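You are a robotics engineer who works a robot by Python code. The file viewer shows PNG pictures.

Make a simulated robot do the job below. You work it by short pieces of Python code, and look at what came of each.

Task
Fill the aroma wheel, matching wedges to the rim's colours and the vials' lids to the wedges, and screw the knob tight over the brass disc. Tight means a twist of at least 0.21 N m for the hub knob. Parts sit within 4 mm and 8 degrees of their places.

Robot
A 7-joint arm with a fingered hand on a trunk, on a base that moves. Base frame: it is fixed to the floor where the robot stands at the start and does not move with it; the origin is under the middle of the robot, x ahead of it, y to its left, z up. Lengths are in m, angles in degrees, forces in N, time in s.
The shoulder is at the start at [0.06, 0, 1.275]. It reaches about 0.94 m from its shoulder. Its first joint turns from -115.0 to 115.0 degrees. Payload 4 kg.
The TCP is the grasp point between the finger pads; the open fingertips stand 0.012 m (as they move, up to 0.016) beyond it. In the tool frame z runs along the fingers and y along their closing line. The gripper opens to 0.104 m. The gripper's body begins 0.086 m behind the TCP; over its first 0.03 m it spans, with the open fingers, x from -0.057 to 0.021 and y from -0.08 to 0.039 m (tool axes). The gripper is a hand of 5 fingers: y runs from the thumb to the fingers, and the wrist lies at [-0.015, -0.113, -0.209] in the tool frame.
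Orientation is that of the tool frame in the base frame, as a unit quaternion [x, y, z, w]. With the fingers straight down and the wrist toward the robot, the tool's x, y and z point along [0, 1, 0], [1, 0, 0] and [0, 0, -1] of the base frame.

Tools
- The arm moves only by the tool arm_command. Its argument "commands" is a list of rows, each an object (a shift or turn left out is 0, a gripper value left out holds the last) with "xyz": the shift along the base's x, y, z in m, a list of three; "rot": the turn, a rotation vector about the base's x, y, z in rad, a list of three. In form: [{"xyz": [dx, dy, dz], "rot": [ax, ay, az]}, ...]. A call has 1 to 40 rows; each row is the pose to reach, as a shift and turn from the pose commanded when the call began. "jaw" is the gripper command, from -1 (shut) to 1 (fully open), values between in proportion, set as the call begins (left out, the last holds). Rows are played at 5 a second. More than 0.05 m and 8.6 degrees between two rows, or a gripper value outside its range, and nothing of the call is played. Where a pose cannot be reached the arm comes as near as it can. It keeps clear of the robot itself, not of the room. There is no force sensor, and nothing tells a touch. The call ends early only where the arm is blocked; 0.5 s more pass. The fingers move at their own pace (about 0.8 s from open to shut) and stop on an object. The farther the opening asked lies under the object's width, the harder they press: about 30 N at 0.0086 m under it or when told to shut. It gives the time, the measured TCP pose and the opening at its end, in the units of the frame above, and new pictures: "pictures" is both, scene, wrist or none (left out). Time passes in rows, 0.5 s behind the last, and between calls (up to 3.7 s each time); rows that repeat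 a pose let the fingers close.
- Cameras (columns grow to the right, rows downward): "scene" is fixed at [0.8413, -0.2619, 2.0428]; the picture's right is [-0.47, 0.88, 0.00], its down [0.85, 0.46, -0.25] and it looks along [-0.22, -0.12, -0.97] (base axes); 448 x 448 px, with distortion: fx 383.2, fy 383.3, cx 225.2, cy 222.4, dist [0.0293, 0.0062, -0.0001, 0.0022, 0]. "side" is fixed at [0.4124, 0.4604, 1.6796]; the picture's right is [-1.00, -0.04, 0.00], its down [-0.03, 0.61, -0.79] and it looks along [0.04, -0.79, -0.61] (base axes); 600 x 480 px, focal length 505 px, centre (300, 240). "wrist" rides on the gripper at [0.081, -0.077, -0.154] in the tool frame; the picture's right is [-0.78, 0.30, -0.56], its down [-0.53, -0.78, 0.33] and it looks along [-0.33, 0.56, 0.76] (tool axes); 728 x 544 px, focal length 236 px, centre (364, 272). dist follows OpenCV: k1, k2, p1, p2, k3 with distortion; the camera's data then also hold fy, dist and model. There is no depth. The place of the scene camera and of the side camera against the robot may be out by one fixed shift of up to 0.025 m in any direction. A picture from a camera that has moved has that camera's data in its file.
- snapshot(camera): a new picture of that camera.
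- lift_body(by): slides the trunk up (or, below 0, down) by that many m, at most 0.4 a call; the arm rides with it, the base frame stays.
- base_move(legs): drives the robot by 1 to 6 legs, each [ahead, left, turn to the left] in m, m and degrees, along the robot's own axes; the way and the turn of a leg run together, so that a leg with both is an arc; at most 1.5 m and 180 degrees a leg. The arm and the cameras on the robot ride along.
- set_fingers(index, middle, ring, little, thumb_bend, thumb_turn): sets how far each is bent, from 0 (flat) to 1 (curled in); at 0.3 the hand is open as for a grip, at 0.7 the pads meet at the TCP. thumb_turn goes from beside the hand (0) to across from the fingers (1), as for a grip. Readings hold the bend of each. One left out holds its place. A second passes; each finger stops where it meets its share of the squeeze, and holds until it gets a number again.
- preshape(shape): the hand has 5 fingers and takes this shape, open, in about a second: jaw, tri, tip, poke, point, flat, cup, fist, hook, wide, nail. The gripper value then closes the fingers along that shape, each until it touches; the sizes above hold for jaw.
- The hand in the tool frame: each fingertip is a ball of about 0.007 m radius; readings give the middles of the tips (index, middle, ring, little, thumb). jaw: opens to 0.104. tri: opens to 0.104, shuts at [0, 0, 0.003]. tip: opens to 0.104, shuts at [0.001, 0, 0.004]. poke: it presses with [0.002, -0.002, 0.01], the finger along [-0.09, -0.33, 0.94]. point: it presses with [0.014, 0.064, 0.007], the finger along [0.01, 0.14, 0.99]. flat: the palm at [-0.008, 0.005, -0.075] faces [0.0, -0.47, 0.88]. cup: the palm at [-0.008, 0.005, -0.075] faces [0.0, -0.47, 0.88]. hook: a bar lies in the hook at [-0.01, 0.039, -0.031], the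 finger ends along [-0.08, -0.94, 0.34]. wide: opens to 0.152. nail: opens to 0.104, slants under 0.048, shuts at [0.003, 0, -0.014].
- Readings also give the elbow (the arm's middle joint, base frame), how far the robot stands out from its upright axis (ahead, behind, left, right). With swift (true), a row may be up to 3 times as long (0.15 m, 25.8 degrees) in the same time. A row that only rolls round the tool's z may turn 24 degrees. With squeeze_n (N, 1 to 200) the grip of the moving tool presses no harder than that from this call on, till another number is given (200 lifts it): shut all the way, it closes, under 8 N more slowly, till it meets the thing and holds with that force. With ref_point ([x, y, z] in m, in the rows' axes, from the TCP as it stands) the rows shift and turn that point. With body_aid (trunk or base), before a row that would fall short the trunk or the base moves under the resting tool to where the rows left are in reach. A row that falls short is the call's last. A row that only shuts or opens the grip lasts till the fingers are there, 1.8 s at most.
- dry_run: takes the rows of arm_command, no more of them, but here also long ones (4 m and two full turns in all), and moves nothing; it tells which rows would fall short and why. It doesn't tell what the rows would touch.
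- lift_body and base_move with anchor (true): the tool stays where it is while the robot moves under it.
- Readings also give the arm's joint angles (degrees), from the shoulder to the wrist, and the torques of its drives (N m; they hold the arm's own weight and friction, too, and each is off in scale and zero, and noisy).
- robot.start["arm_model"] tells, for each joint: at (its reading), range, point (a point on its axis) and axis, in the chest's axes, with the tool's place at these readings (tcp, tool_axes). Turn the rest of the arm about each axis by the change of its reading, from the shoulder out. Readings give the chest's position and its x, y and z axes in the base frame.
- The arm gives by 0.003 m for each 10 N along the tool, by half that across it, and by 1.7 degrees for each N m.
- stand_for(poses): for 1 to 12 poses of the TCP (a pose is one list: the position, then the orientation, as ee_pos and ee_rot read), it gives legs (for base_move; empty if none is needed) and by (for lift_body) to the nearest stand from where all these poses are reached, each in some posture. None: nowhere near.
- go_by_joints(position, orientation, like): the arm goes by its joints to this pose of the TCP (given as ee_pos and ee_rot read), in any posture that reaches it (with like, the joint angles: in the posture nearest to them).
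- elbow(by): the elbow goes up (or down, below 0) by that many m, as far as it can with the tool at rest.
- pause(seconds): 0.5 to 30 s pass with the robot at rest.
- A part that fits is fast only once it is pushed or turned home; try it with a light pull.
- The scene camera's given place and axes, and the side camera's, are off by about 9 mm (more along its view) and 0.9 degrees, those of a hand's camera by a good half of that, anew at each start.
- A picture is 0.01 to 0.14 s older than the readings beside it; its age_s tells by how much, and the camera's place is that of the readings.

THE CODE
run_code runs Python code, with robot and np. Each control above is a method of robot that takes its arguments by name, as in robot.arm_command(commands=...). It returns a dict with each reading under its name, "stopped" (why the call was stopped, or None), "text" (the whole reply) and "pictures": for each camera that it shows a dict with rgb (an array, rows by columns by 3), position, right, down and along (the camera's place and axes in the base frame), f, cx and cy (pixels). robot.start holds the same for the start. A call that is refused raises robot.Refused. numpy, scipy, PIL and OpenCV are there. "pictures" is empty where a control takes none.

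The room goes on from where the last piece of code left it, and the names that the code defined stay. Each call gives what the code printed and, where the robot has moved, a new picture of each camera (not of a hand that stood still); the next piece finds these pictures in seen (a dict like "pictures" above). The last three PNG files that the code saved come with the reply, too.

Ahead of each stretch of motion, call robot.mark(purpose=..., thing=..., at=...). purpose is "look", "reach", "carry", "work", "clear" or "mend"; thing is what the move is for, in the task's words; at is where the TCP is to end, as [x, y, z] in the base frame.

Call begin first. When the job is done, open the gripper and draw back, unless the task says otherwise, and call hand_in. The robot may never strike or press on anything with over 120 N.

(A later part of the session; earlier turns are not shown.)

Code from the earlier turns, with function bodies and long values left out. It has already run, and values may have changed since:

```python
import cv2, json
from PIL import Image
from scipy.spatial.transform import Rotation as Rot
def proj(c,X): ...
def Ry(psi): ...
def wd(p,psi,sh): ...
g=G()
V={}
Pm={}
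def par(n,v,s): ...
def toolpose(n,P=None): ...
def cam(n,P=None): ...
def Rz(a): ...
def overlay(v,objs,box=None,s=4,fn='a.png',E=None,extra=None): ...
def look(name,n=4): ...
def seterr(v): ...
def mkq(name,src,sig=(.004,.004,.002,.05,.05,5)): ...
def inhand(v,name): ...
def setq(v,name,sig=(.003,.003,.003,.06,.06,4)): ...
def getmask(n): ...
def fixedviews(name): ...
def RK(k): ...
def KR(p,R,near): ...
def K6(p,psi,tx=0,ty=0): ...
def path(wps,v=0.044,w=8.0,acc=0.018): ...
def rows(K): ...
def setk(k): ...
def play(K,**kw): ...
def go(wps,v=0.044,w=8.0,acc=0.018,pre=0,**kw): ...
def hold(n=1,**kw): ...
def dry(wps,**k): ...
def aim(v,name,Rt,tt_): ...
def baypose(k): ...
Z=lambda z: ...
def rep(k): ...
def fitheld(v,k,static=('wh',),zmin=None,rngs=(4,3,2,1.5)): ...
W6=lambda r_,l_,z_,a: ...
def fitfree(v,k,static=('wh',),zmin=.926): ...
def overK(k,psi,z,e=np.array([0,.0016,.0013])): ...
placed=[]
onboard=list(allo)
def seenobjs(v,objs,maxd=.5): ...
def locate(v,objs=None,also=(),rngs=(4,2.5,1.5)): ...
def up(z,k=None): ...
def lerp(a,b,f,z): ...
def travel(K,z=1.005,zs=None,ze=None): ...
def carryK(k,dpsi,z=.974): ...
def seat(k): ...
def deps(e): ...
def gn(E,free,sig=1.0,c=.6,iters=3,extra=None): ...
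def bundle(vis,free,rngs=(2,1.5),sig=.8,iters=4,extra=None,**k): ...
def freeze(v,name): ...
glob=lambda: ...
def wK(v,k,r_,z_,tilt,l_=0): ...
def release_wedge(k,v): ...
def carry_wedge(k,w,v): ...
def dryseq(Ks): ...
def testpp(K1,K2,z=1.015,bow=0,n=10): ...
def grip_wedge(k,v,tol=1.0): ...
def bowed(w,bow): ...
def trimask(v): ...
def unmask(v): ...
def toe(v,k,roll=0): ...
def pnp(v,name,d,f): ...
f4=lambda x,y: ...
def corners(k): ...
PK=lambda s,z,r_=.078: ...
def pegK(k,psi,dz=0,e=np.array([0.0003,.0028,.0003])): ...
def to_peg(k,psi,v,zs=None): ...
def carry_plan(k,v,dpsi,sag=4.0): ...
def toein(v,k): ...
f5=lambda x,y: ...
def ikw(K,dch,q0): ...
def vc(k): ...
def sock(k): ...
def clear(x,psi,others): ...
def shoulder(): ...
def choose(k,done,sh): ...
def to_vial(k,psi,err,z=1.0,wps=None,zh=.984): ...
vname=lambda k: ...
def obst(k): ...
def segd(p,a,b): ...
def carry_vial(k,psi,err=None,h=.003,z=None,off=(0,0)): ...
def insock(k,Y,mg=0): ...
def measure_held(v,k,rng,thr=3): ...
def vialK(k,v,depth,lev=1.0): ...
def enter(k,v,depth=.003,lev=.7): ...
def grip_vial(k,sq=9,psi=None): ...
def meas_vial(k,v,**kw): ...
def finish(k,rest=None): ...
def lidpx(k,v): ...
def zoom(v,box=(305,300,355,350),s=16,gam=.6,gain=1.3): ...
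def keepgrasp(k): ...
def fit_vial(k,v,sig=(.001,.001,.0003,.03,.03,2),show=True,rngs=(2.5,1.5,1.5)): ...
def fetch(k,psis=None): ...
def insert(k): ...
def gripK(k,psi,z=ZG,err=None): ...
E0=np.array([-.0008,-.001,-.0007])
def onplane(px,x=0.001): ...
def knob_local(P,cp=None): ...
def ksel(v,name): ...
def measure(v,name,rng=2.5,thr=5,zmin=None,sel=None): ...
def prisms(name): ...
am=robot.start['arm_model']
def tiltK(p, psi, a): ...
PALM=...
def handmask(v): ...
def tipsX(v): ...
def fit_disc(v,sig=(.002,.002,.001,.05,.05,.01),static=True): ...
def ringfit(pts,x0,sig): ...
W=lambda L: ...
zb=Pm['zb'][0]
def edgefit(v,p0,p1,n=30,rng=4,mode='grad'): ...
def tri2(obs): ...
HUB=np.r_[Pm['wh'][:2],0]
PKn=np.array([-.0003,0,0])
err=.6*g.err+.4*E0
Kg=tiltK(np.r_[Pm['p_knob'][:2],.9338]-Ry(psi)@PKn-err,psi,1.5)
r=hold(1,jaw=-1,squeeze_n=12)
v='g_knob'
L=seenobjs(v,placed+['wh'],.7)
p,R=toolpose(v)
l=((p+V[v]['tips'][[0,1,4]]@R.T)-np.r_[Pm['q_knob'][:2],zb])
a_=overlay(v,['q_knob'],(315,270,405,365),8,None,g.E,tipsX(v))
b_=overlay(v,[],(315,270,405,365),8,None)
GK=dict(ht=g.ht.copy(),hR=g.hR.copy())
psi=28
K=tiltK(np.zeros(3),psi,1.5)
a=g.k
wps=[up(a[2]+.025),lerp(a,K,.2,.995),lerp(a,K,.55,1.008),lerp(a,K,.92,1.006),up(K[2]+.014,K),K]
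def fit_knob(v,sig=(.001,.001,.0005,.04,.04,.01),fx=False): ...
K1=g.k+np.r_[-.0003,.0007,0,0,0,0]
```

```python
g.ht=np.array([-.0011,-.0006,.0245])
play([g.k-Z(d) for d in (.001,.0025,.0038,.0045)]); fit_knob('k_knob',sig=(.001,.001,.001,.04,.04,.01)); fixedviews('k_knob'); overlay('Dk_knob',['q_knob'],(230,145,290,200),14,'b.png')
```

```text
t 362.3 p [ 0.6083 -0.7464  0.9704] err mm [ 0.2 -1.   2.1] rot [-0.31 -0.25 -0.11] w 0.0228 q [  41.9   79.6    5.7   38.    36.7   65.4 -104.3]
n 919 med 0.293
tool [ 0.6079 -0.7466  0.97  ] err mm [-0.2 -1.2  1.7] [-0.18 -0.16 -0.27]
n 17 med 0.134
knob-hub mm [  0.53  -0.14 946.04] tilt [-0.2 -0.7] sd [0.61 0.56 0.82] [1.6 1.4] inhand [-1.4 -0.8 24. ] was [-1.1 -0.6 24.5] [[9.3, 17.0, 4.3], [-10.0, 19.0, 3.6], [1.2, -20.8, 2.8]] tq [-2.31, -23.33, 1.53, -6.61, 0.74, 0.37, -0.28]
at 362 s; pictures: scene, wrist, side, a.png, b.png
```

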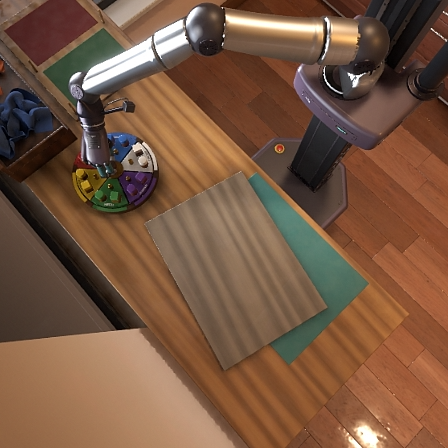

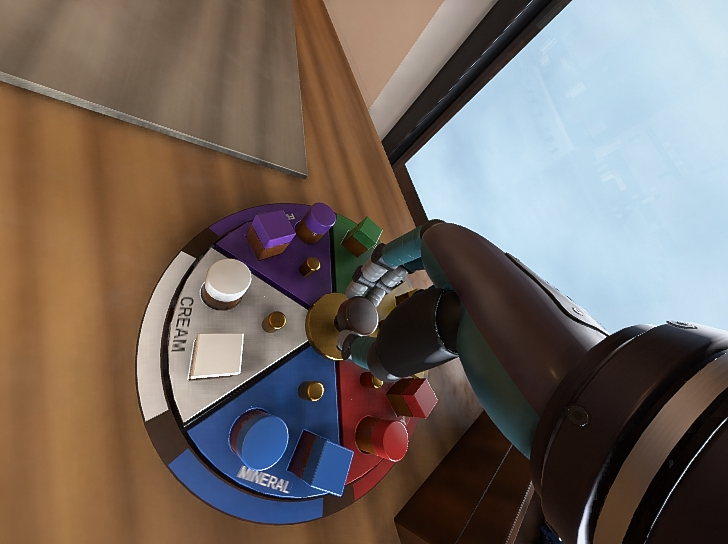

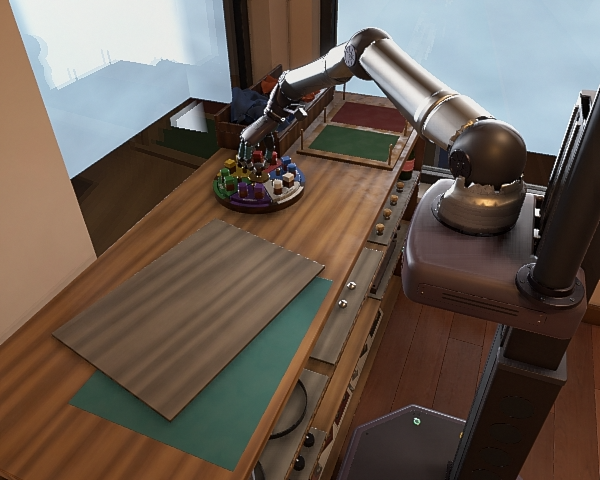

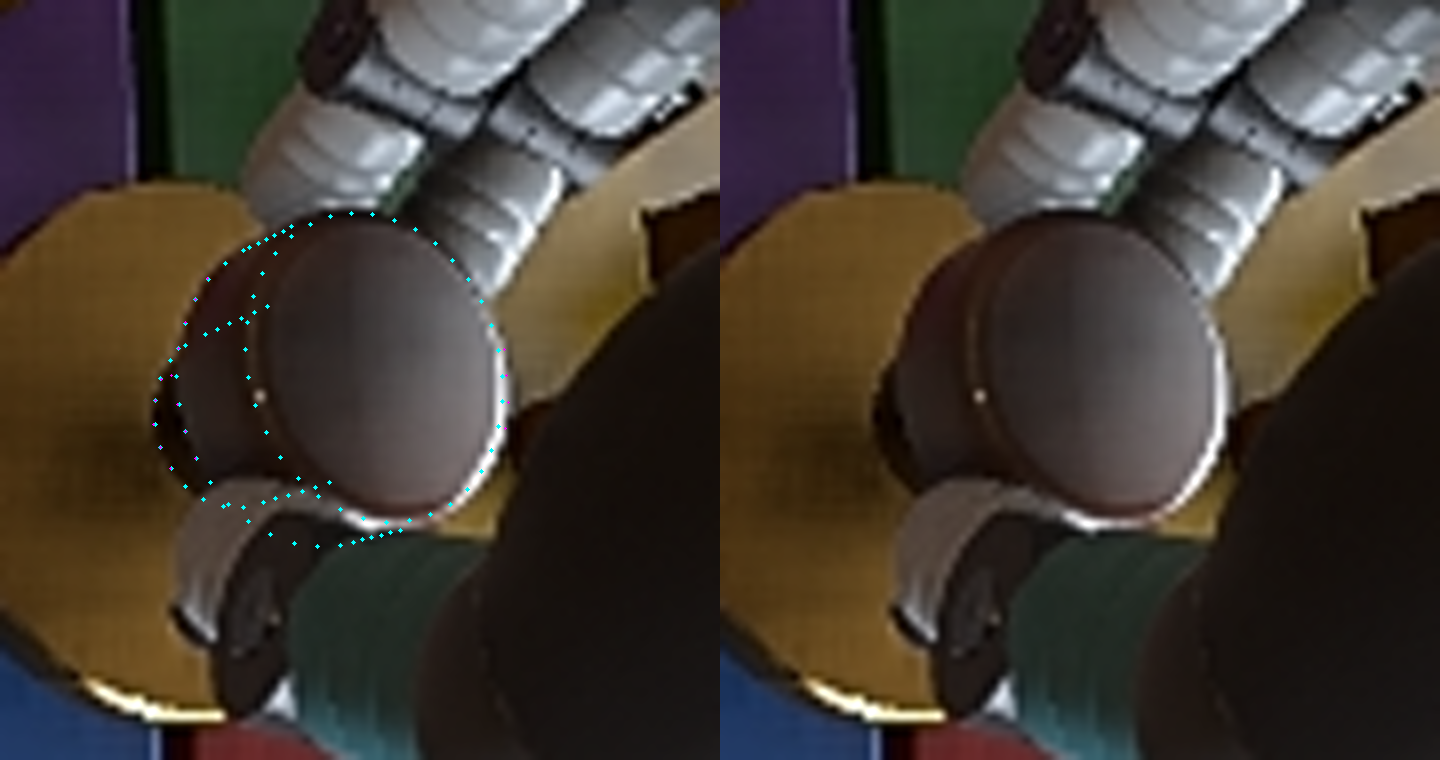

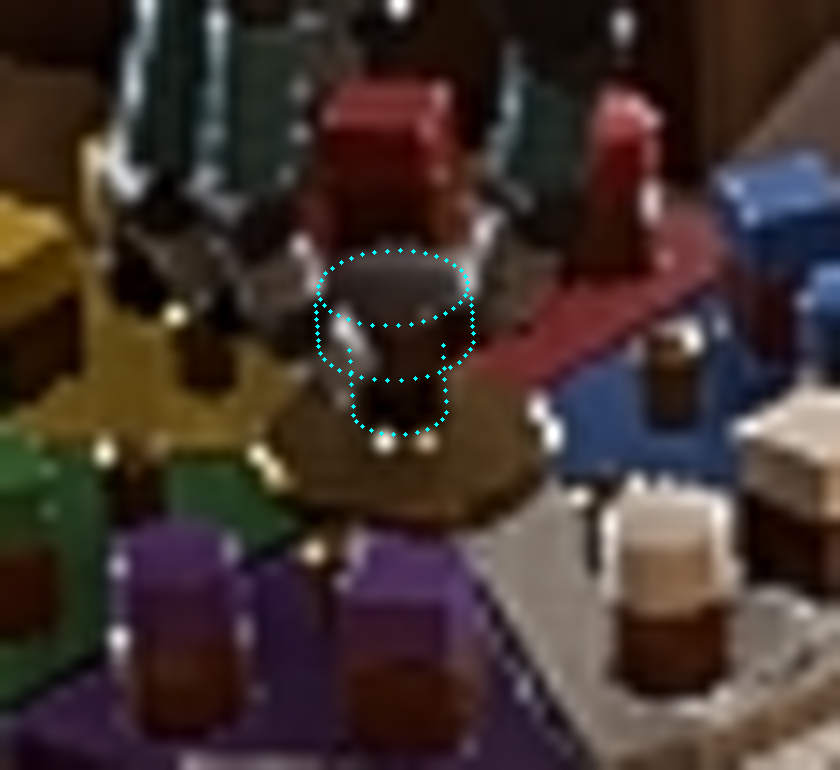

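```python
def turnK(k0,dpsi,dz=0,piv=None):
    R0=RK(k0); piv=k0[:3]+R0@np.array([-.0011,-.0003,.0035]) if piv is None else piv
    D=Rz(dpsi); p=piv+D@(k0[:3]-piv); p[2]=k0[2]+dz; return KR(p,D@R0,k0[3]+dpsi)
def turnrows(dpsi,dz=0,step=7.5,piv=None,k0=None):
    k0=g.k.copy() if k0 is None else k0; n=int(np.ceil(abs(dpsi)/step))+2; w=np.minimum(1,np.minimum(np.arange(1,n+1),np.arange(n,0,-1))/3.); s=np.cumsum(w)/w.sum()
    return np.array([turnK(k0,dpsi*f,dz*f,piv) for f in s])
Ks=turnrows(-156,-.001); print(len(Ks),Ks[-1],wd(Ks[-1][:3],Ks[-1][3],shoulder()))
if dryseq(Ks):
    robot.mark(purpose='work',thing='hub knob',at=[float(x) for x in Ks[-1][:3]])
    play(Ks); g.hR=RK(g.k).T; fit_knob('t1_knob',sig=(.001,.001,.001,.04,.04,.01)); fixedviews('t1_knob'); overlay('Dt1_knob',['q_knob'],(230,145,290,200),14,'b.png'); print(Pm['v_t1_knob'])
```

```text
23 [   0.6092   -0.7473    0.9673 -128.       -1.182     0.9235] 0.6404033877178783
every row is in reach
t 367.4 p [ 0.6093 -0.7478  0.9721] err mm [ 0.1 -0.5  4.8] rot [0.04 0.32 0.18] w 0.0234 q [ -4.   95.8 -81.1  46.5  49.6  67.2  77.9]
n 897 med 0.299
tool [ 0.609  -0.7476  0.9693] err mm [-0.2 -0.3  2. ] [-0.27  0.35  0.14]
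n 15 med 0.183
knob-hub mm [ -0.03   0.39 945.64] tilt [0.9 0.4] sd [0.57 0.55 0.81] [1.7 1.2] inhand [-0.8 -0.2 23.7] was [-1.4 -0.8 24. ] [[9.4, 17.4, 4.4], [-10.0, 19.0, 3.6], [1.0, -19.5, 2.7]] tq [-2.29, -20.08, -3.77, -0.76, -0.04, 1.15, -0.38]
[ 0.0007 -0.0002 -0.     -0.0033  0.0012 -0.0031]
at 367 s; pictures: scene, wrist, side, a.png, b.png
```

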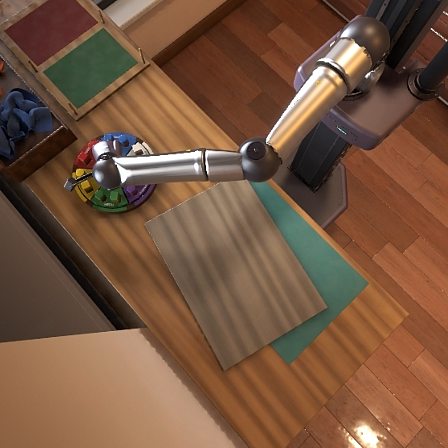

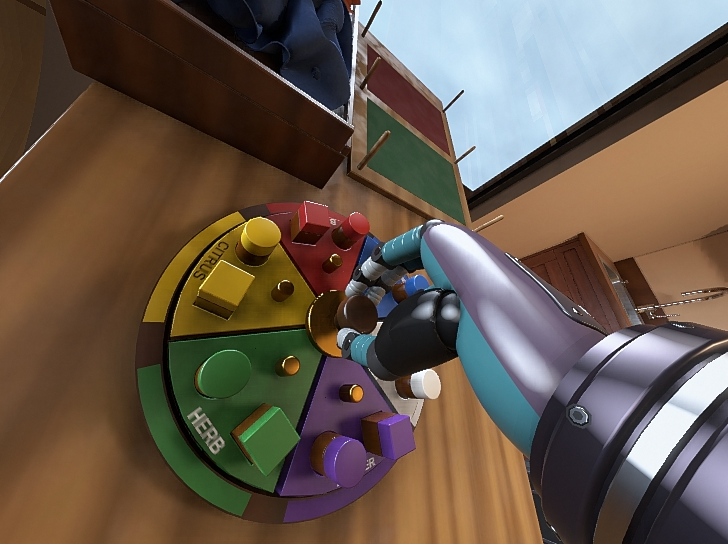

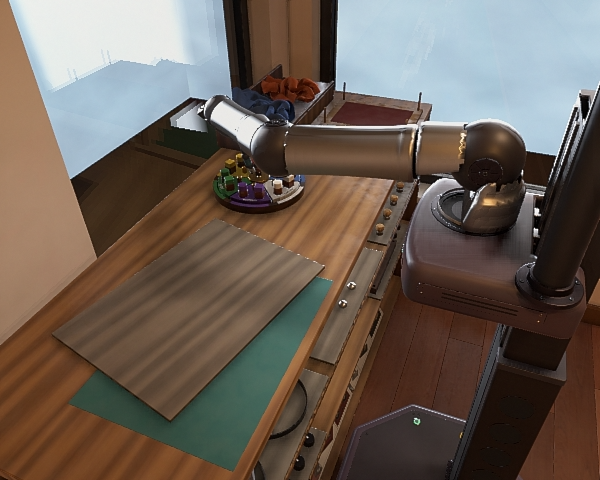

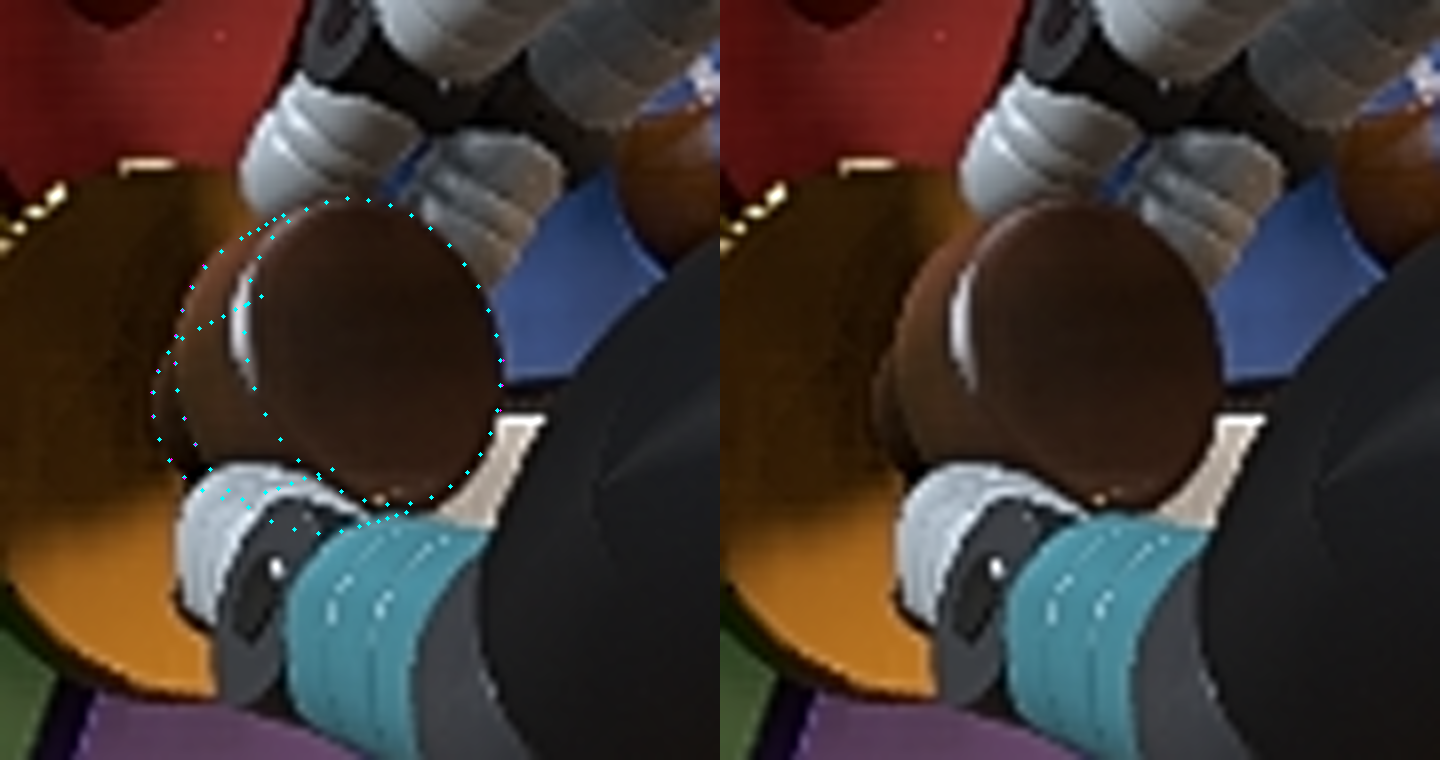

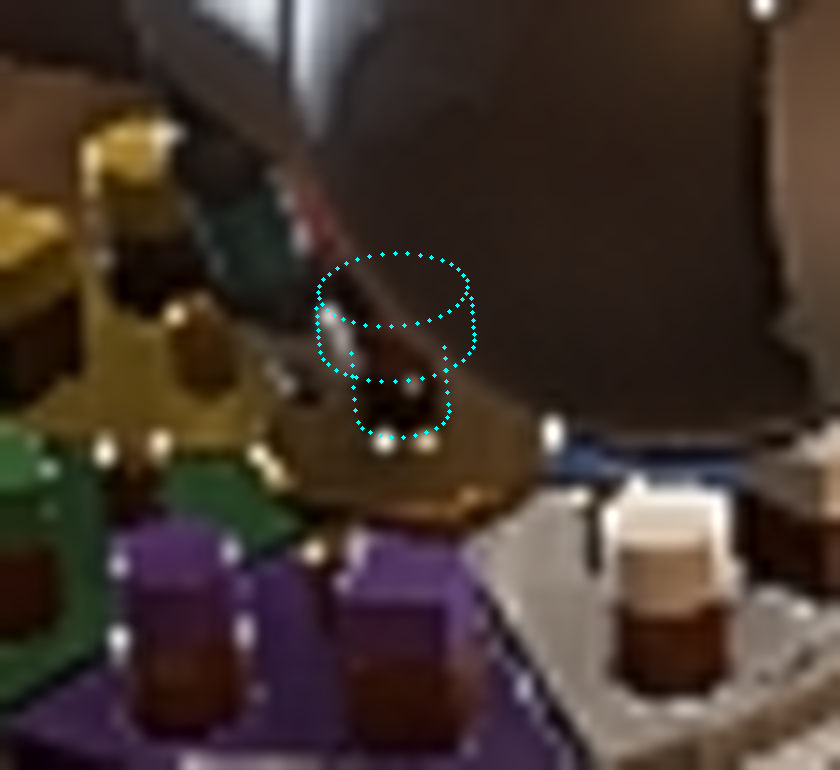

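```python
def knobz(v,z0=None,sxy=.0001,tight=True):
    z0=z0 or Pm['q_knob'][2]; m=V[v]['mask'].copy()
    if tight:
        m2=np.ones_like(m); cv2.fillPoly(m2,[PALM],0); p,R=toolpose(v); P=lambda t:tuple(int(x) for x in proj(cam(v),p+R@t)[0].round()); t=V[v]['tips'][4]; a=t+[0,-.004,-.012]; cv2.line(m2,P(t),P(a),0,23); cv2.line(m2,P(a),(385,int(P(a)[1])),0,30); V[v]['mask']=m2
    par('q_knob',[*HUB[:2],z0,0,0,0],np.array([sxy,sxy,.003,.003,.003,.01]))
    for rng in (2.5,2,1.5,1.5): E=[measure(v,'q_knob',rng)]; sd=gn(E,['q_knob'],.6,.6,4)
    V[v]['mask']=m; g.E=E; print(v,'n',len(g.res),'med',np.median(np.abs(g.res)).round(2),'knob',((Pm['q_knob'][:3]-HUB)*1e3).round(2),'sd z',(sd['q_knob'][2]*1e3).round(2)); return Pm['q_knob'][2]
T=[]
for v in ('j_knob','k_knob','t1_knob'):
    knobz(v,.946); T.append(overlay(v,['q_knob'],(325,285,385,345),10,None,g.E))
Image.fromarray(np.hstack(T)).save('a.png')
```

```text
j_knob n 35 med 0.44 knob [ -0.01   0.09 948.28] sd z 0.26
k_knob n 36 med 0.33 knob [ -0.01   0.08 947.03] sd z 0.25
t1_knob n 36 med 0.24 knob [  0.     0.04 945.82] sd z 0.24
at 367 s; pictures: a.png
```

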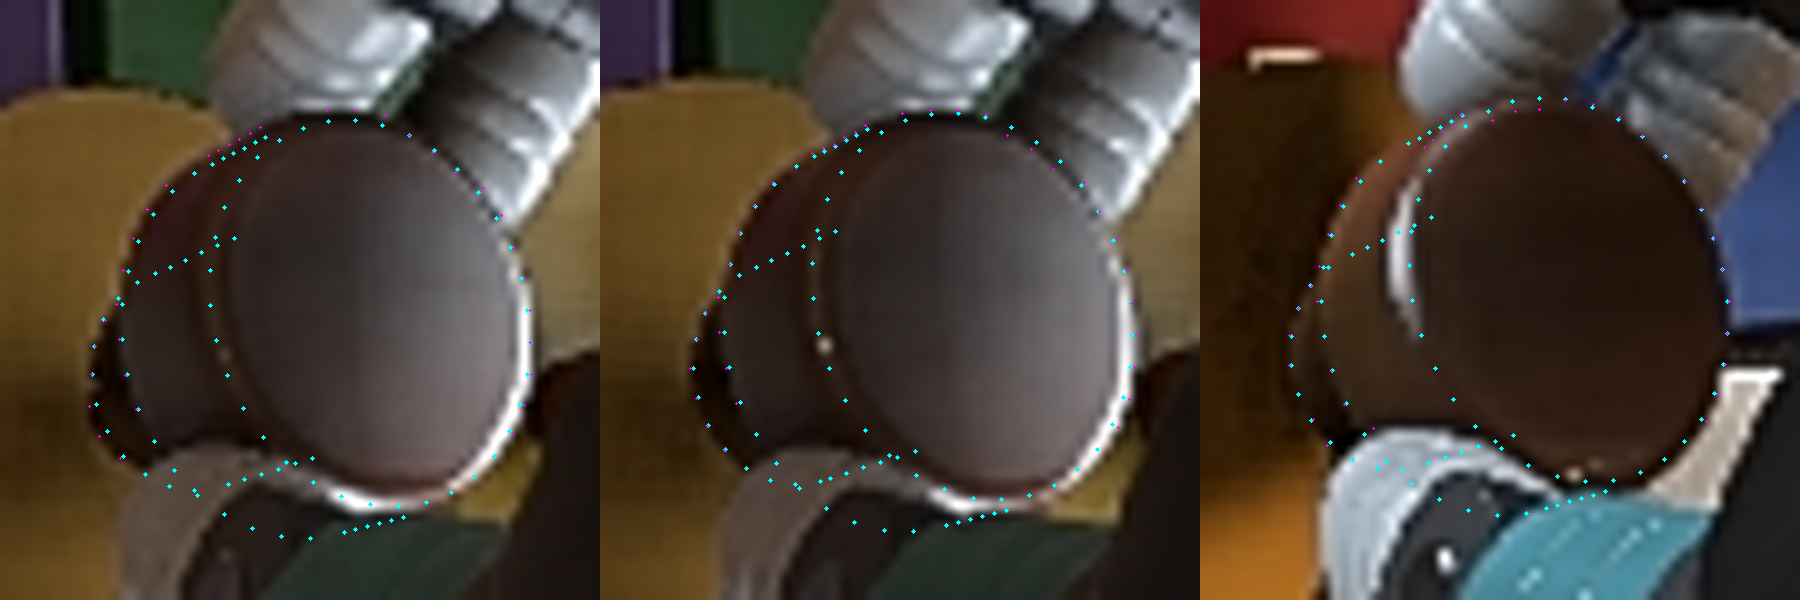

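```python
def knobK(psi,zk,err=None,depth=.0245):
    err=E0 if err is None else err
    K=tiltK(np.zeros(3),psi,1.5); K[:3]=HUB+[0,0,zk]-RK(K)@np.array([-.0008,-.0003,depth])-err; return K
def strokerows(p0,p1,z0,z1,step=8.2,err=None,k0=None):
    n=int(np.ceil(abs(p1-p0)/step))+2; w=np.minimum(1,np.minimum(np.arange(1,n+1),np.arange(n,0,-1))/3.); s=np.cumsum(w)/w.sum()
    Ks=np.array([knobK(p0+(p1-p0)*f,z0+(z1-z0)*f,err) for f in s])
    d=(g.k-knobK(p0,z0,err)); d[3:]=0
    return Ks+d*np.clip(1-np.arange(1,n+1)/4,0,1)[:,None]
def kview(v):
    look(v); handmask(v); L=seenobjs(v,placed+['wh'],.7); V[v]['occ']=['q_knob']; bundle({v:L},['v_'+v],(4,2.5,1.5)); seterr(v); V[v]['occ']=[]
    print('dv',(Pm['v_'+v][:3]*1e3).round(1),np.degrees(Pm['v_'+v][3:]).round(2),'tq',g.r['joint torques'],'tips',(V[v]['tips'][[0,1,4]]*1e3).round(1).tolist()); z=knobz(v)
    a_=overlay(v,['q_knob'],(315,270,405,365),8,None,g.E); b_=overlay(v,[],(315,270,405,365),8,None); Image.fromarray(np.hstack([a_,b_])).save('a.png'); return z
E0=np.array([-.0004,-.0008,-.001])
Ks=strokerows(-128,28,.945,.945)
if dryseq(Ks):
    play([g.k+Z(.0015)]*2,jaw=-.15); print(g.r['joint torques']); kview('o1_knob')
    play(strokerows(-128,28,.945,.945)); kview('w1_knob')
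```

```text
every row is in reach
t 369.1 p [ 0.6091 -0.7487  0.9691] err mm [-0.1 -1.4  0.3] rot [ 0.18  0.39 -0.07] w 0.0445 q [ -3.8  96.  -80.9  46.4  49.6  67.2  77.8]
[-0.98, -23.58, -6.08, -0.89, -0.68, 0.01, -0.22]
n 898 med 0.314
tool [ 0.6075 -0.7477  0.9674] err mm [-1.6 -0.4 -1.4] [-0.05  0.51 -0.03]
dv [0.3 0.3 0.3] [-0.11  0.08 -0.16] tq [-0.98, -23.58, -6.08, -0.89, -0.68, 0.01, -0.22] tips [[8.1, 30.2, 3.8], [-8.1, 29.2, 4.0], [0.1, -30.3, 3.3]]
o1_knob n 53 med 0.29 knob [  0.03   0.07 945.72] sd z 0.23
t 374.8 p [ 0.6067 -0.7477  0.9714] err mm [-1.  -1.2  0.9] rot [ 0.04 -0.33 -0.11] w 0.0445 q [  38.4   79.8   -5.6   37.7   48.7   68.2 -107.2]
n 898 med 0.292
tool [ 0.6076 -0.7474  0.9698] err mm [-0.2 -0.9 -0.7] [ 0.02 -0.37 -0.33]
dv [ 2.   0.3 -0.7] [ 0.1  -0.04 -0.16] tq [-1.68, -26.25, 0.65, -7.28, 0.84, 0.47, -0.2] tips [[8.1, 30.2, 3.8], [-8.1, 29.2, 4.0], [0.1, -30.3, 3.3]]
w1_knob n 54 med 0.35 knob [ -0.     0.08 946.39] sd z 0.24
at 375 s; pictures: scene, wrist, side, a.png
```

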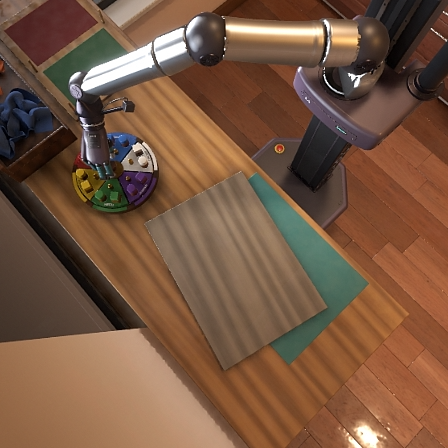

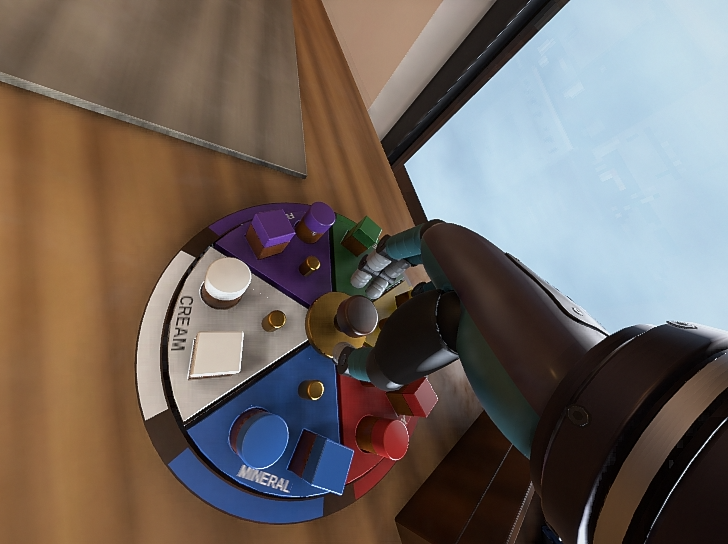

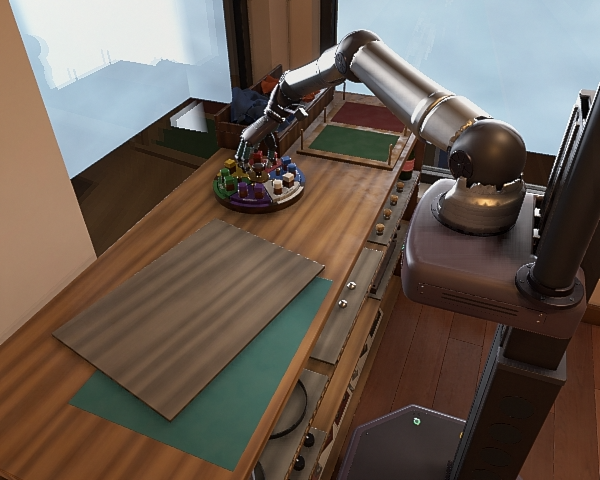

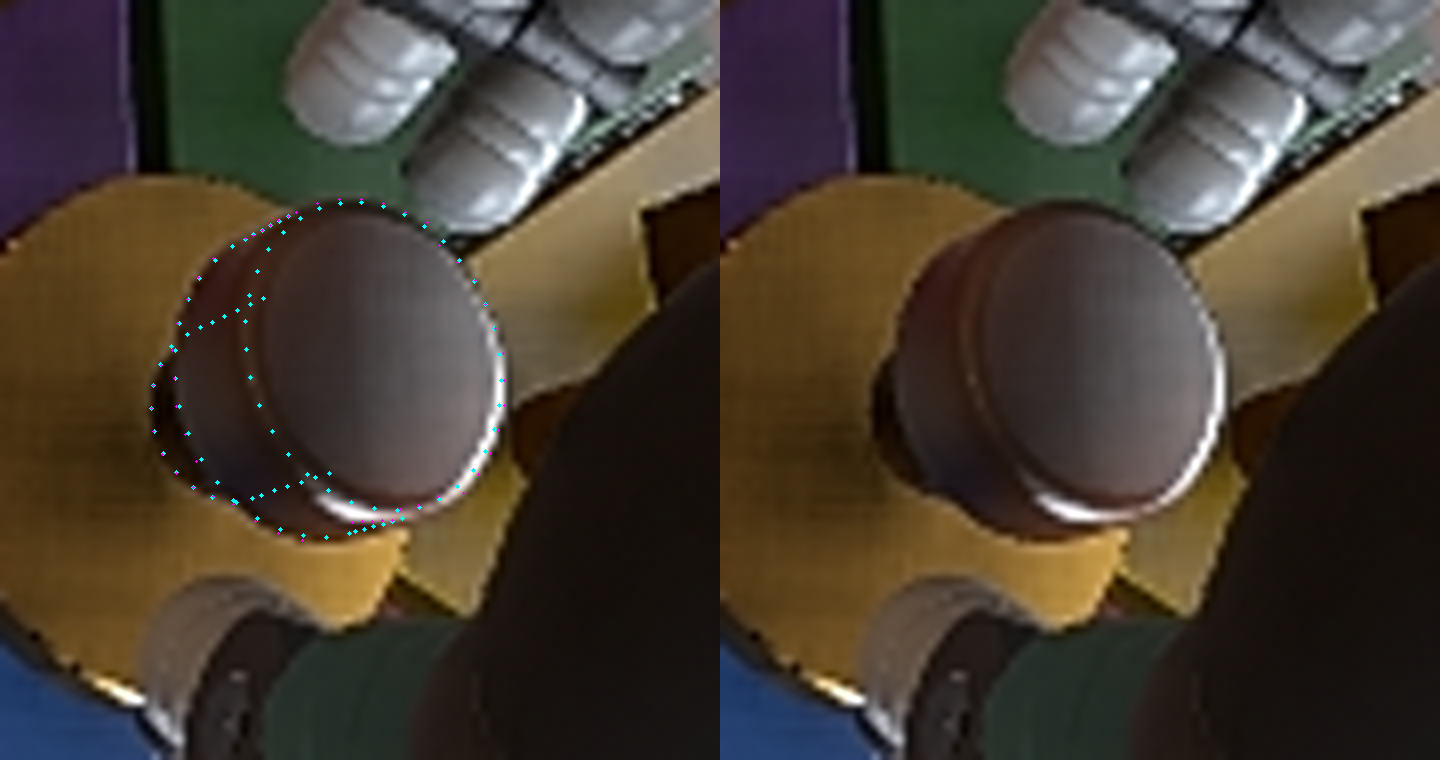

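```python
Ks=strokerows(28,-134,.9445,.9425,step=7.8)
if dryseq(Ks):
    hold(1,jaw=-1,squeeze_n=14); print(g.r['joint torques'],(np.array(g.r['fingertips'])[[0,1,4]]*1e3).tolist())
    play(Ks); kview('t2_knob')
```

```text
every row is in reach
t 376.2 p [ 0.6067 -0.7473  0.9714] err mm [-1.  -0.8  0.9] rot [ 0.04 -0.33 -0.11] w 0.0239 q [  38.4   79.8   -5.6   37.7   48.7   68.2 -107.3]
[-0.82, -25.46, 0.24, -8.01, 0.74, 0.4, -0.27] [[8.8, 17.3, 3.8], [-8.9, 18.5, 3.7], [0.9, -20.6, 2.7]]
t 381.3 p [ 0.609  -0.7474  0.9703] err mm [-0.2 -0.   2.3] rot [-0.19  0.09 -0.05] w 0.0217 q [ -1.7  96.2 -82.2  41.8  49.2  72.9  84.7]
n 912 med 0.314
tool [ 0.6084 -0.7476  0.9695] err mm [-0.8 -0.3  1.5] [-0.43  0.1  -0.18]
dv [ 0.  -0.7  0.1] [-0.2   0.14 -0.05] tq [-1.49, -21.89, -3.49, -0.13, -0.25, 1.49, -0.4] tips [[8.6, 18.1, 4.7], [-8.9, 18.5, 3.7], [0.8, -20.7, 2.8]]
t2_knob n 36 med 0.23 knob [  0.01   0.05 945.28] sd z 0.24
at 381 s; pictures: scene, wrist, side, a.png
```

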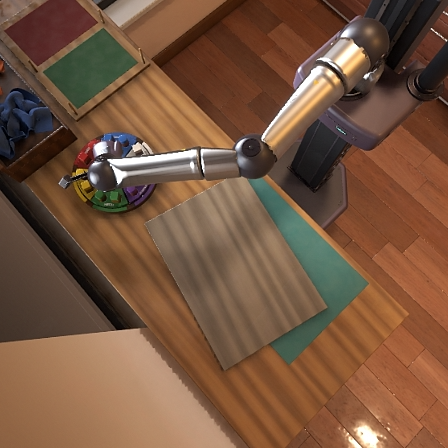

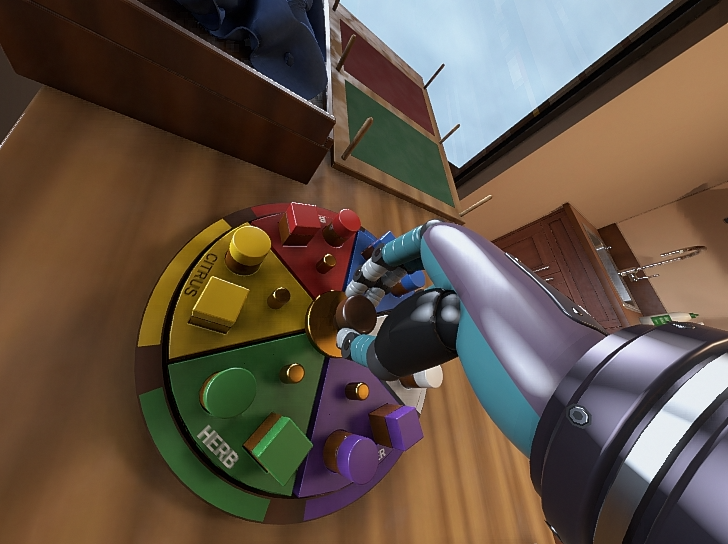

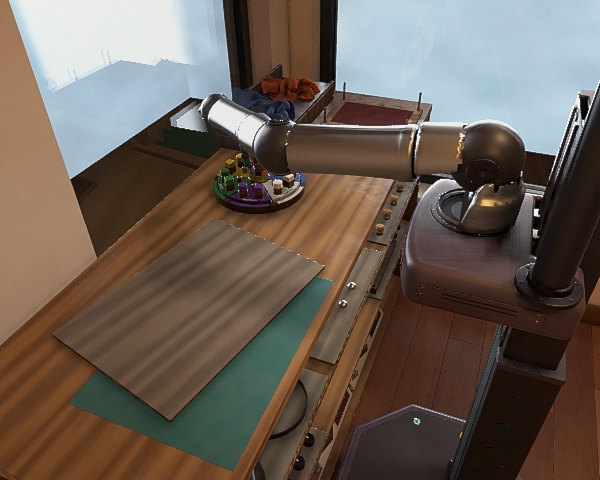

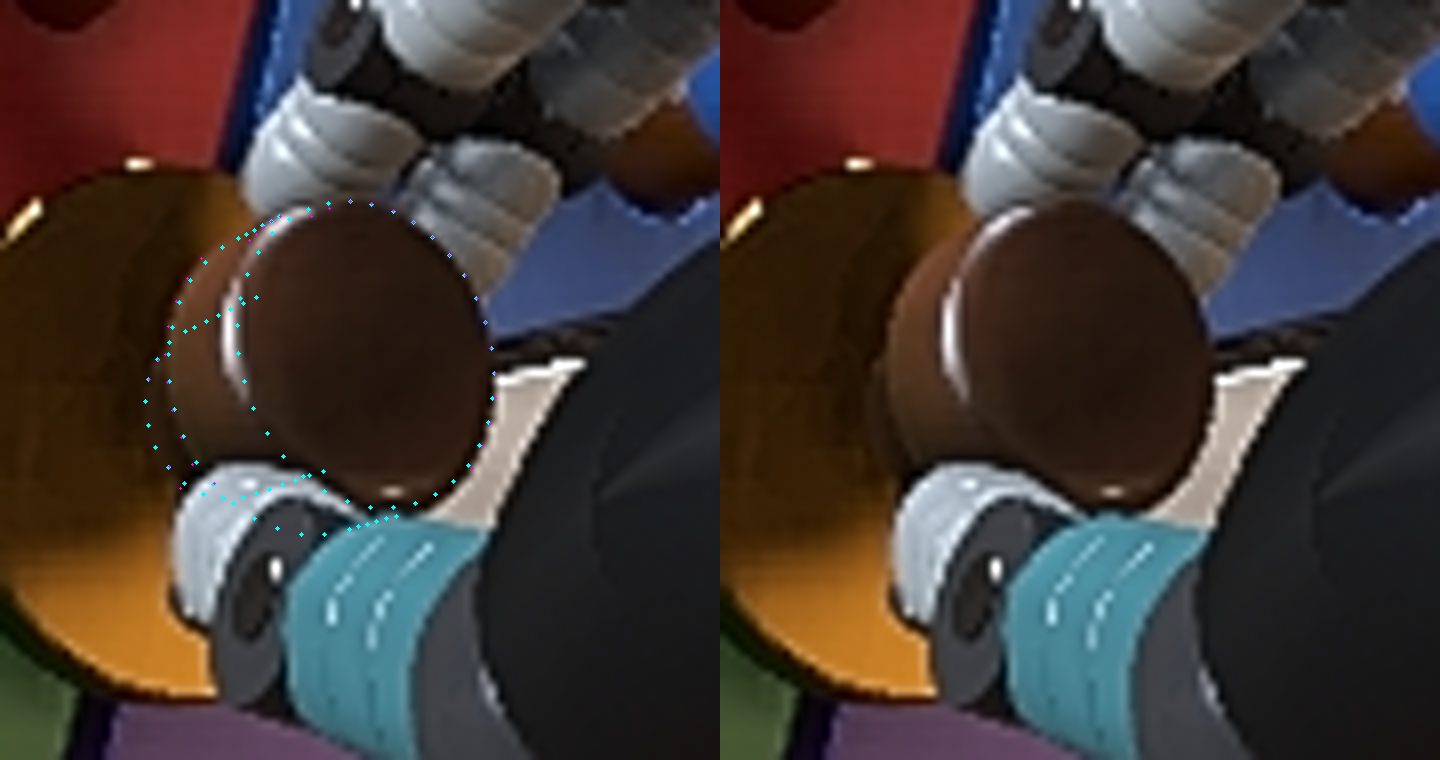

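```python
play([g.k+Z(d) for d in (.002,.004,.0055)]); kview('p2_knob')
```

```text
t 382.1 p [ 0.6088 -0.748   0.971 ] err mm [-0.4 -0.6 -2.5] rot [ 0.02  0.   -0.31] w 0.0218 q [ -1.5  96.  -82.1  41.5  49.2  73.2  84.7]
n 914 med 0.313
tool [ 0.6084 -0.748   0.97  ] err mm [-0.8 -0.6 -3.5] [-0.18  0.1  -0.38]
dv [-0.1  0.8  0.7] [-0.15  0.1  -0.11] tq [-2.26, -26.82, -6.33, -0.04, -1.12, 0.87, -0.37] tips [[8.8, 16.9, 4.0], [-9.6, 17.9, 3.4], [0.8, -20.7, 2.8]]
p2_knob n 35 med 0.2 knob [  0.01   0.04 945.23] sd z 0.24
at 382 s; pictures: scene, wrist, side, a.png
```

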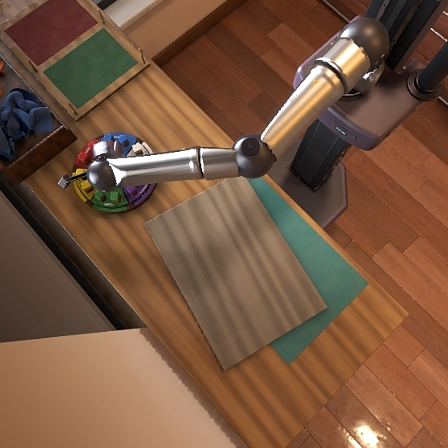

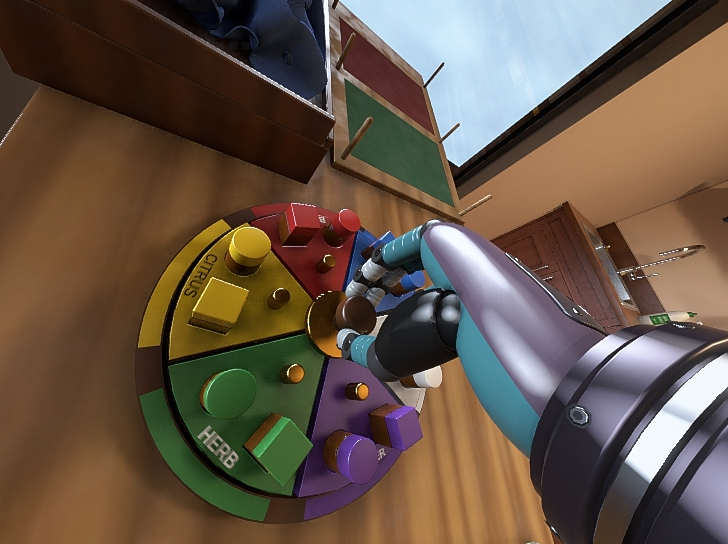

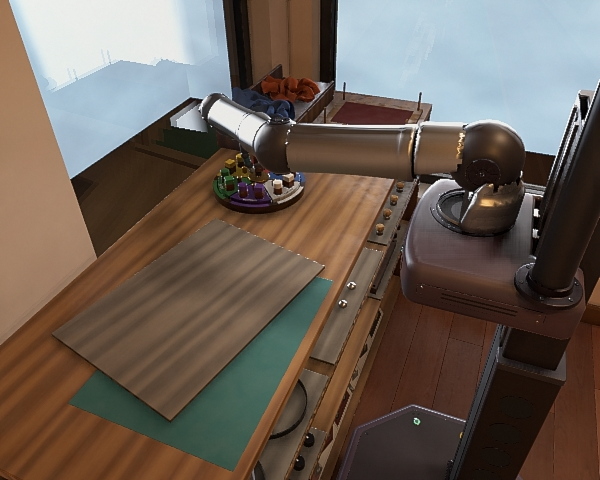

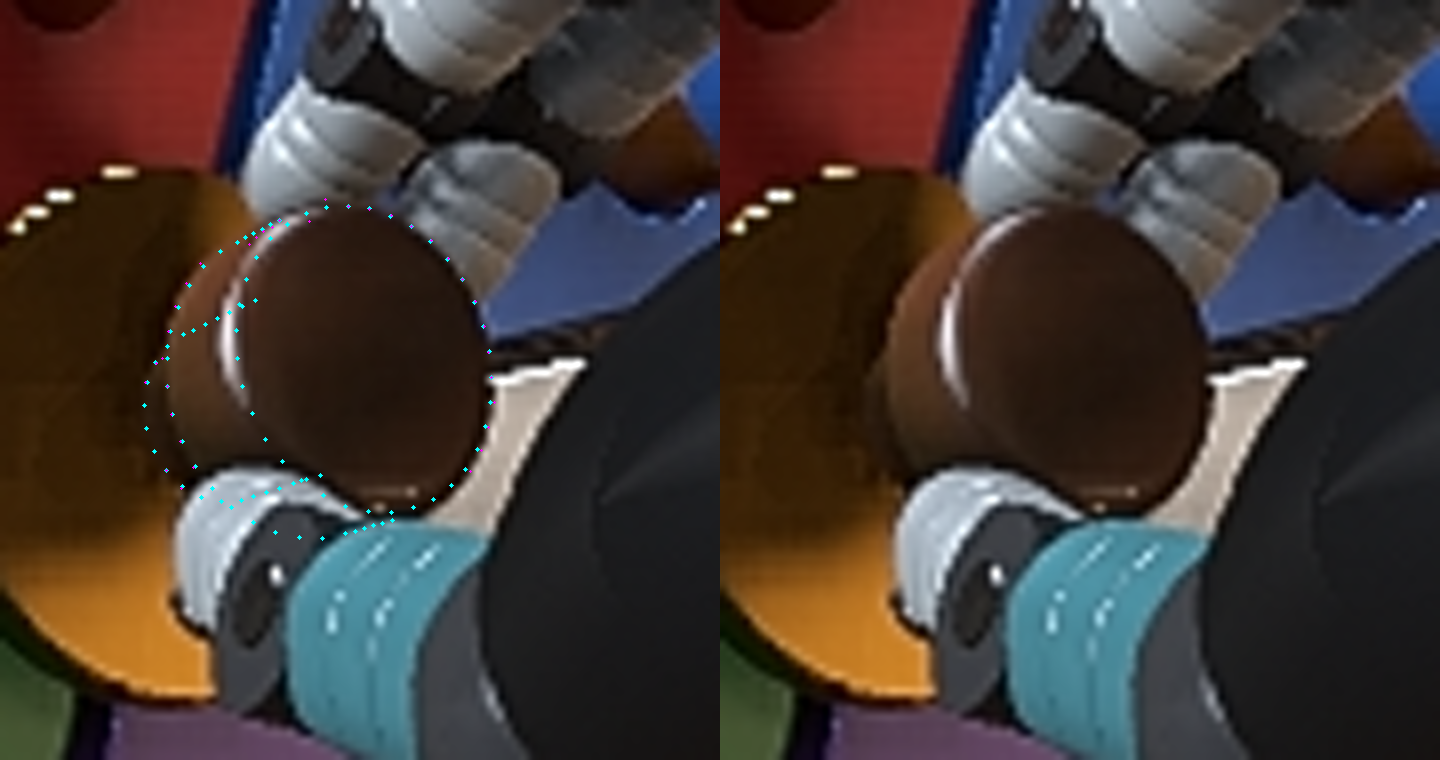

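```python
def jac(l):
    q=np.array(l['joint angles']); A=np.array(l['chest axes']).T; P=np.array(am['point']).copy(); Ax=np.array(am['axis']).copy(); tcp=np.array(am['tcp'])
    for i in range(7):
        R=Rot.from_rotvec(Ax[i]*np.radians(q[i]-am['at'][i])).as_matrix(); P[i+1:]=(P[i+1:]-P[i])@R.T+P[i]; Ax[i+1:]=Ax[i+1:]@R.T; tcp=R@(tcp-P[i])+P[i]
    P=P@A.T+l['chest position']; Ax=Ax@A.T; tcp=A@tcp+l['chest position']; pt=tcp-[0,0,.0035]
    return np.c_[np.cross(Ax,pt-P),Ax],tcp
SG=np.array([.45,.6,.35,.4,.12,.12,.04])
def wrench(l,l0):
    J,_=jac(l); d=np.array(l['joint torques'])-np.array(l0['joint torques']); pr=np.array([20,20,20,.05,.05,1.])
    Hh=J.T@(J/(2*SG**2)[:,None])+np.diag(1/pr**2); C=np.linalg.inv(Hh); w=C@(J.T@(d/(2*SG**2))); return w.round(2),np.sqrt(np.diag(C)).round(2),(d-J@w).round(2)
LG=[l for l in g.log if l['time']>358]
for i,l in enumerate(LG): print(i,l['time'],l['joint torques'],l['gripper_width'])
print(jac(LG[-1])[1],LG[-1]['ee_pos'])
for a,b in((2,1),(3,4),(7,4),(8,4),(6,5)): print(a,b,wrench(LG[a],LG[b]))
print([robot.snapshot(camera='side').get('joint torques') for i in range(4)])
```

```text
0 359.2 [-2.08, -26.46, 1.69, -7.5, 0.91, 0.36, -0.17] 0.0225
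1 360.8 [-1.47, -26.27, 2.01, -7.26, 1.04, 0.47, -0.26] 0.0225
2 362.3 [-2.31, -23.33, 1.53, -6.61, 0.74, 0.37, -0.28] 0.0228
3 367.4 [-2.29, -20.08, -3.77, -0.76, -0.04, 1.15, -0.38] 0.0234
4 369.1 [-0.98, -23.58, -6.08, -0.89, -0.68, 0.01, -0.22] 0.0445
5 374.8 [-1.68, -26.25, 0.65, -7.28, 0.84, 0.47, -0.2] 0.0445
6 376.2 [-0.82, -25.46, 0.24, -8.01, 0.74, 0.4, -0.27] 0.0239
7 381.3 [-1.49, -21.89, -3.49, -0.13, -0.25, 1.49, -0.4] 0.0217
8 382.1 [-2.26, -26.82, -6.33, -0.04, -1.12, 0.87, -0.37] 0.0218
[ 0.6094 -0.748   0.9706] [0.6088, -0.748, 0.971]
2 1 (array([ 0.71,  0.33, -3.99,  0.  ,  0.  , -0.  ]), array([0.76, 0.58, 1.03, 0.05, 0.05, 0.08]), array([-0.35,  0.39, -0.25, -0.54, -0.03,  0.03,  0.01]))
3 4 (array([-1.44,  4.24, -4.07, -0.  ,  0.  , -0.06]), array([0.58, 0.83, 1.07, 0.05, 0.05, 0.08]), array([-0.21,  0.5 , -0.21, -0.05, -0.02,  0.  ,  0.  ]))
7 4 (array([-2.87,  5.26, -2.35,  0.  , -0.  , -0.1 ]), array([0.59, 0.79, 1.05, 0.05, 0.05, 0.08]), array([ 0.28, -0.95,  0.58,  0.08, -0.02, -0.01, -0.  ]))
8 4 (array([-1.8 ,  4.46,  5.75,  0.  , -0.  ,  0.02]), array([0.59, 0.79, 1.06, 0.05, 0.05, 0.08]), array([-0.2 , -0.93,  0.69,  0.59, -0.05, -0.06, -0.  ]))
6 5 (array([-0.49, -0.86, -0.01,  0.  , -0.  ,  0.05]), array([0.75, 0.59, 1.03, 0.05, 0.05, 0.08]), array([ 0.29,  0.92, -0.05, -0.59,  0.05,  0.06, -0.  ]))
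[None, None, None, None]
at 382 s; pictures: none, as the robot has not moved
```

```python
def Epsi(psi): f=np.clip((28-psi)/160,0,1); return np.array([-.0002,-.0009,-.001])*(1-f)+np.array([-.0012,.0001,-.001])*f
def knobK(psi,zk,err=None,depth=.0245):
    K=K6(np.zeros(3),psi); K[:3]=HUB+[0,0,zk]-RK(K)@np.array([-.0006,-.0003,depth])-Epsi(psi); return K
def strokerows(p0,p1,z0,z1,step=8.2):
    n=int(np.ceil(abs(p1-p0)/step))+2; w=np.minimum(1,np.minimum(np.arange(1,n+1),np.arange(n,0,-1))/3.); s=np.cumsum(w)/w.sum()
    Ks=np.array([knobK(p0+(p1-p0)*f,z0+(z1-z0)*f) for f in s]); d=(g.k-knobK(p0,z0))
    return Ks+d*np.clip(1-np.arange(1,n+1)/2,0,1)[:,None]
ZK=[.9453]; REF=LG[4]; g.n=2
def cycle(sq=10,p0=30,p1=-136):
    zk=ZK[-1]-.0003; g.n+=1
    Ks=np.vstack([g.k,strokerows(g.k[3],p0,zk,zk,13)])
    if not dryseq(Ks): return False
    play(Ks,jaw=-.12); hold(1,jaw=-1,squeeze_n=sq)
    Ks=strokerows(p0,p1,zk,zk-.001,8.3); play(Ks); v='t%d_knob'%g.n; z=kview(v); w=wrench(g.log[-1],REF)[0]; print('stroke',g.n,'drop mm',round((ZK[-1]-z)*1e3,2),'wrench',w); ZK.append(z)
    return abs(np.degrees(Pm['v_'+v][5]))<.6 and w[5]>-.2 and ZK[-2]-z>.0002
ok=cycle()
if ok: ok=cycle()
```

```text
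every row is in reach
t 386.7 p [ 0.6064 -0.7462  0.9705] err mm [-1.7  0.1  0. ] rot [-0.26  0.02 -0.26] w 0.0457 q [  34.1   80.9  -17.9   36.2   58.7   72.3 -109.2]
t 388.5 p [ 0.6067 -0.7465  0.9714] err mm [-1.4 -0.2  0.9] rot [-0.31 -0.08 -0.26] w 0.0237 q [  34.1   81.   -17.9   36.    58.7   72.3 -109. ]
t 393.4 p [ 0.6086 -0.749   0.9702] err mm [-0.8 -0.4  0.7] rot [-0.48  0.33  0.1 ] w 0.0237 q [ -0.7  96.7 -83.6  40.4  51.6  74.7  85.6]
n 904 med 0.318
tool [ 0.6084 -0.7478  0.9693] err mm [-1.   0.9 -0.2] [-0.56  0.4   0.  ]
dv [-0.9 -0.  -0.6] [-0.13  0.09  0.02] tq [-1.54, -21.61, -4.34, 0.0, -0.53, 1.33, -0.39] tips [[9.1, 18.0, 3.7], [-7.9, 19.3, 2.8], [1.0, -20.0, 3.0]]
t3_knob n 36 med 0.23 knob [  0.02   0.02 944.63] sd z 0.25
stroke 3 drop mm 0.67 wrench [-3.06  4.46 -1.47 -0.    0.   -0.06]
every row is in reach
t 398.0 p [ 0.6073 -0.7456  0.9689] err mm [-0.8  0.7 -0.9] rot [ 0.  0. -0.] w 0.0454 q [  34.1   81.2  -18.1   35.9   59.    72.5 -109.3]
t 399.5 p [ 0.6071 -0.7458  0.9689] err mm [-1.   0.5 -0.9] rot [-0.06 -0.1  -0.  ] w 0.0231 q [  34.1   81.2  -18.1   35.9   59.    72.5 -109.3]
t 404.5 p [ 0.6091 -0.7488  0.9698] err mm [-0.3 -0.2  1. ] rot [-0.03  0.51 -0.16] w 0.0219 q [ -0.1  95.5 -81.2  39.6  48.8  74.9  86.3]
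n 908 med 0.312
tool [ 0.6086 -0.7483  0.9684] err mm [-0.8  0.3 -0.4] [-0.26  0.54 -0.25]
dv [-0.1  0.2  0.5] [-0.17  0.07 -0.08] tq [-1.91, -22.21, -4.47, -0.37, -0.48, 1.21, -0.38] tips [[8.5, 16.6, 4.7], [-7.6, 19.1, 3.9], [0.0, -19.5, 2.8]]
t4_knob n 33 med 0.34 knob [  0.02   0.02 944.07] sd z 0.25
stroke 4 drop mm 0.56 wrench [-2.32  4.55 -0.79 -0.    0.   -0.05]
at 405 s; pictures: scene, wrist, side, a.png
```

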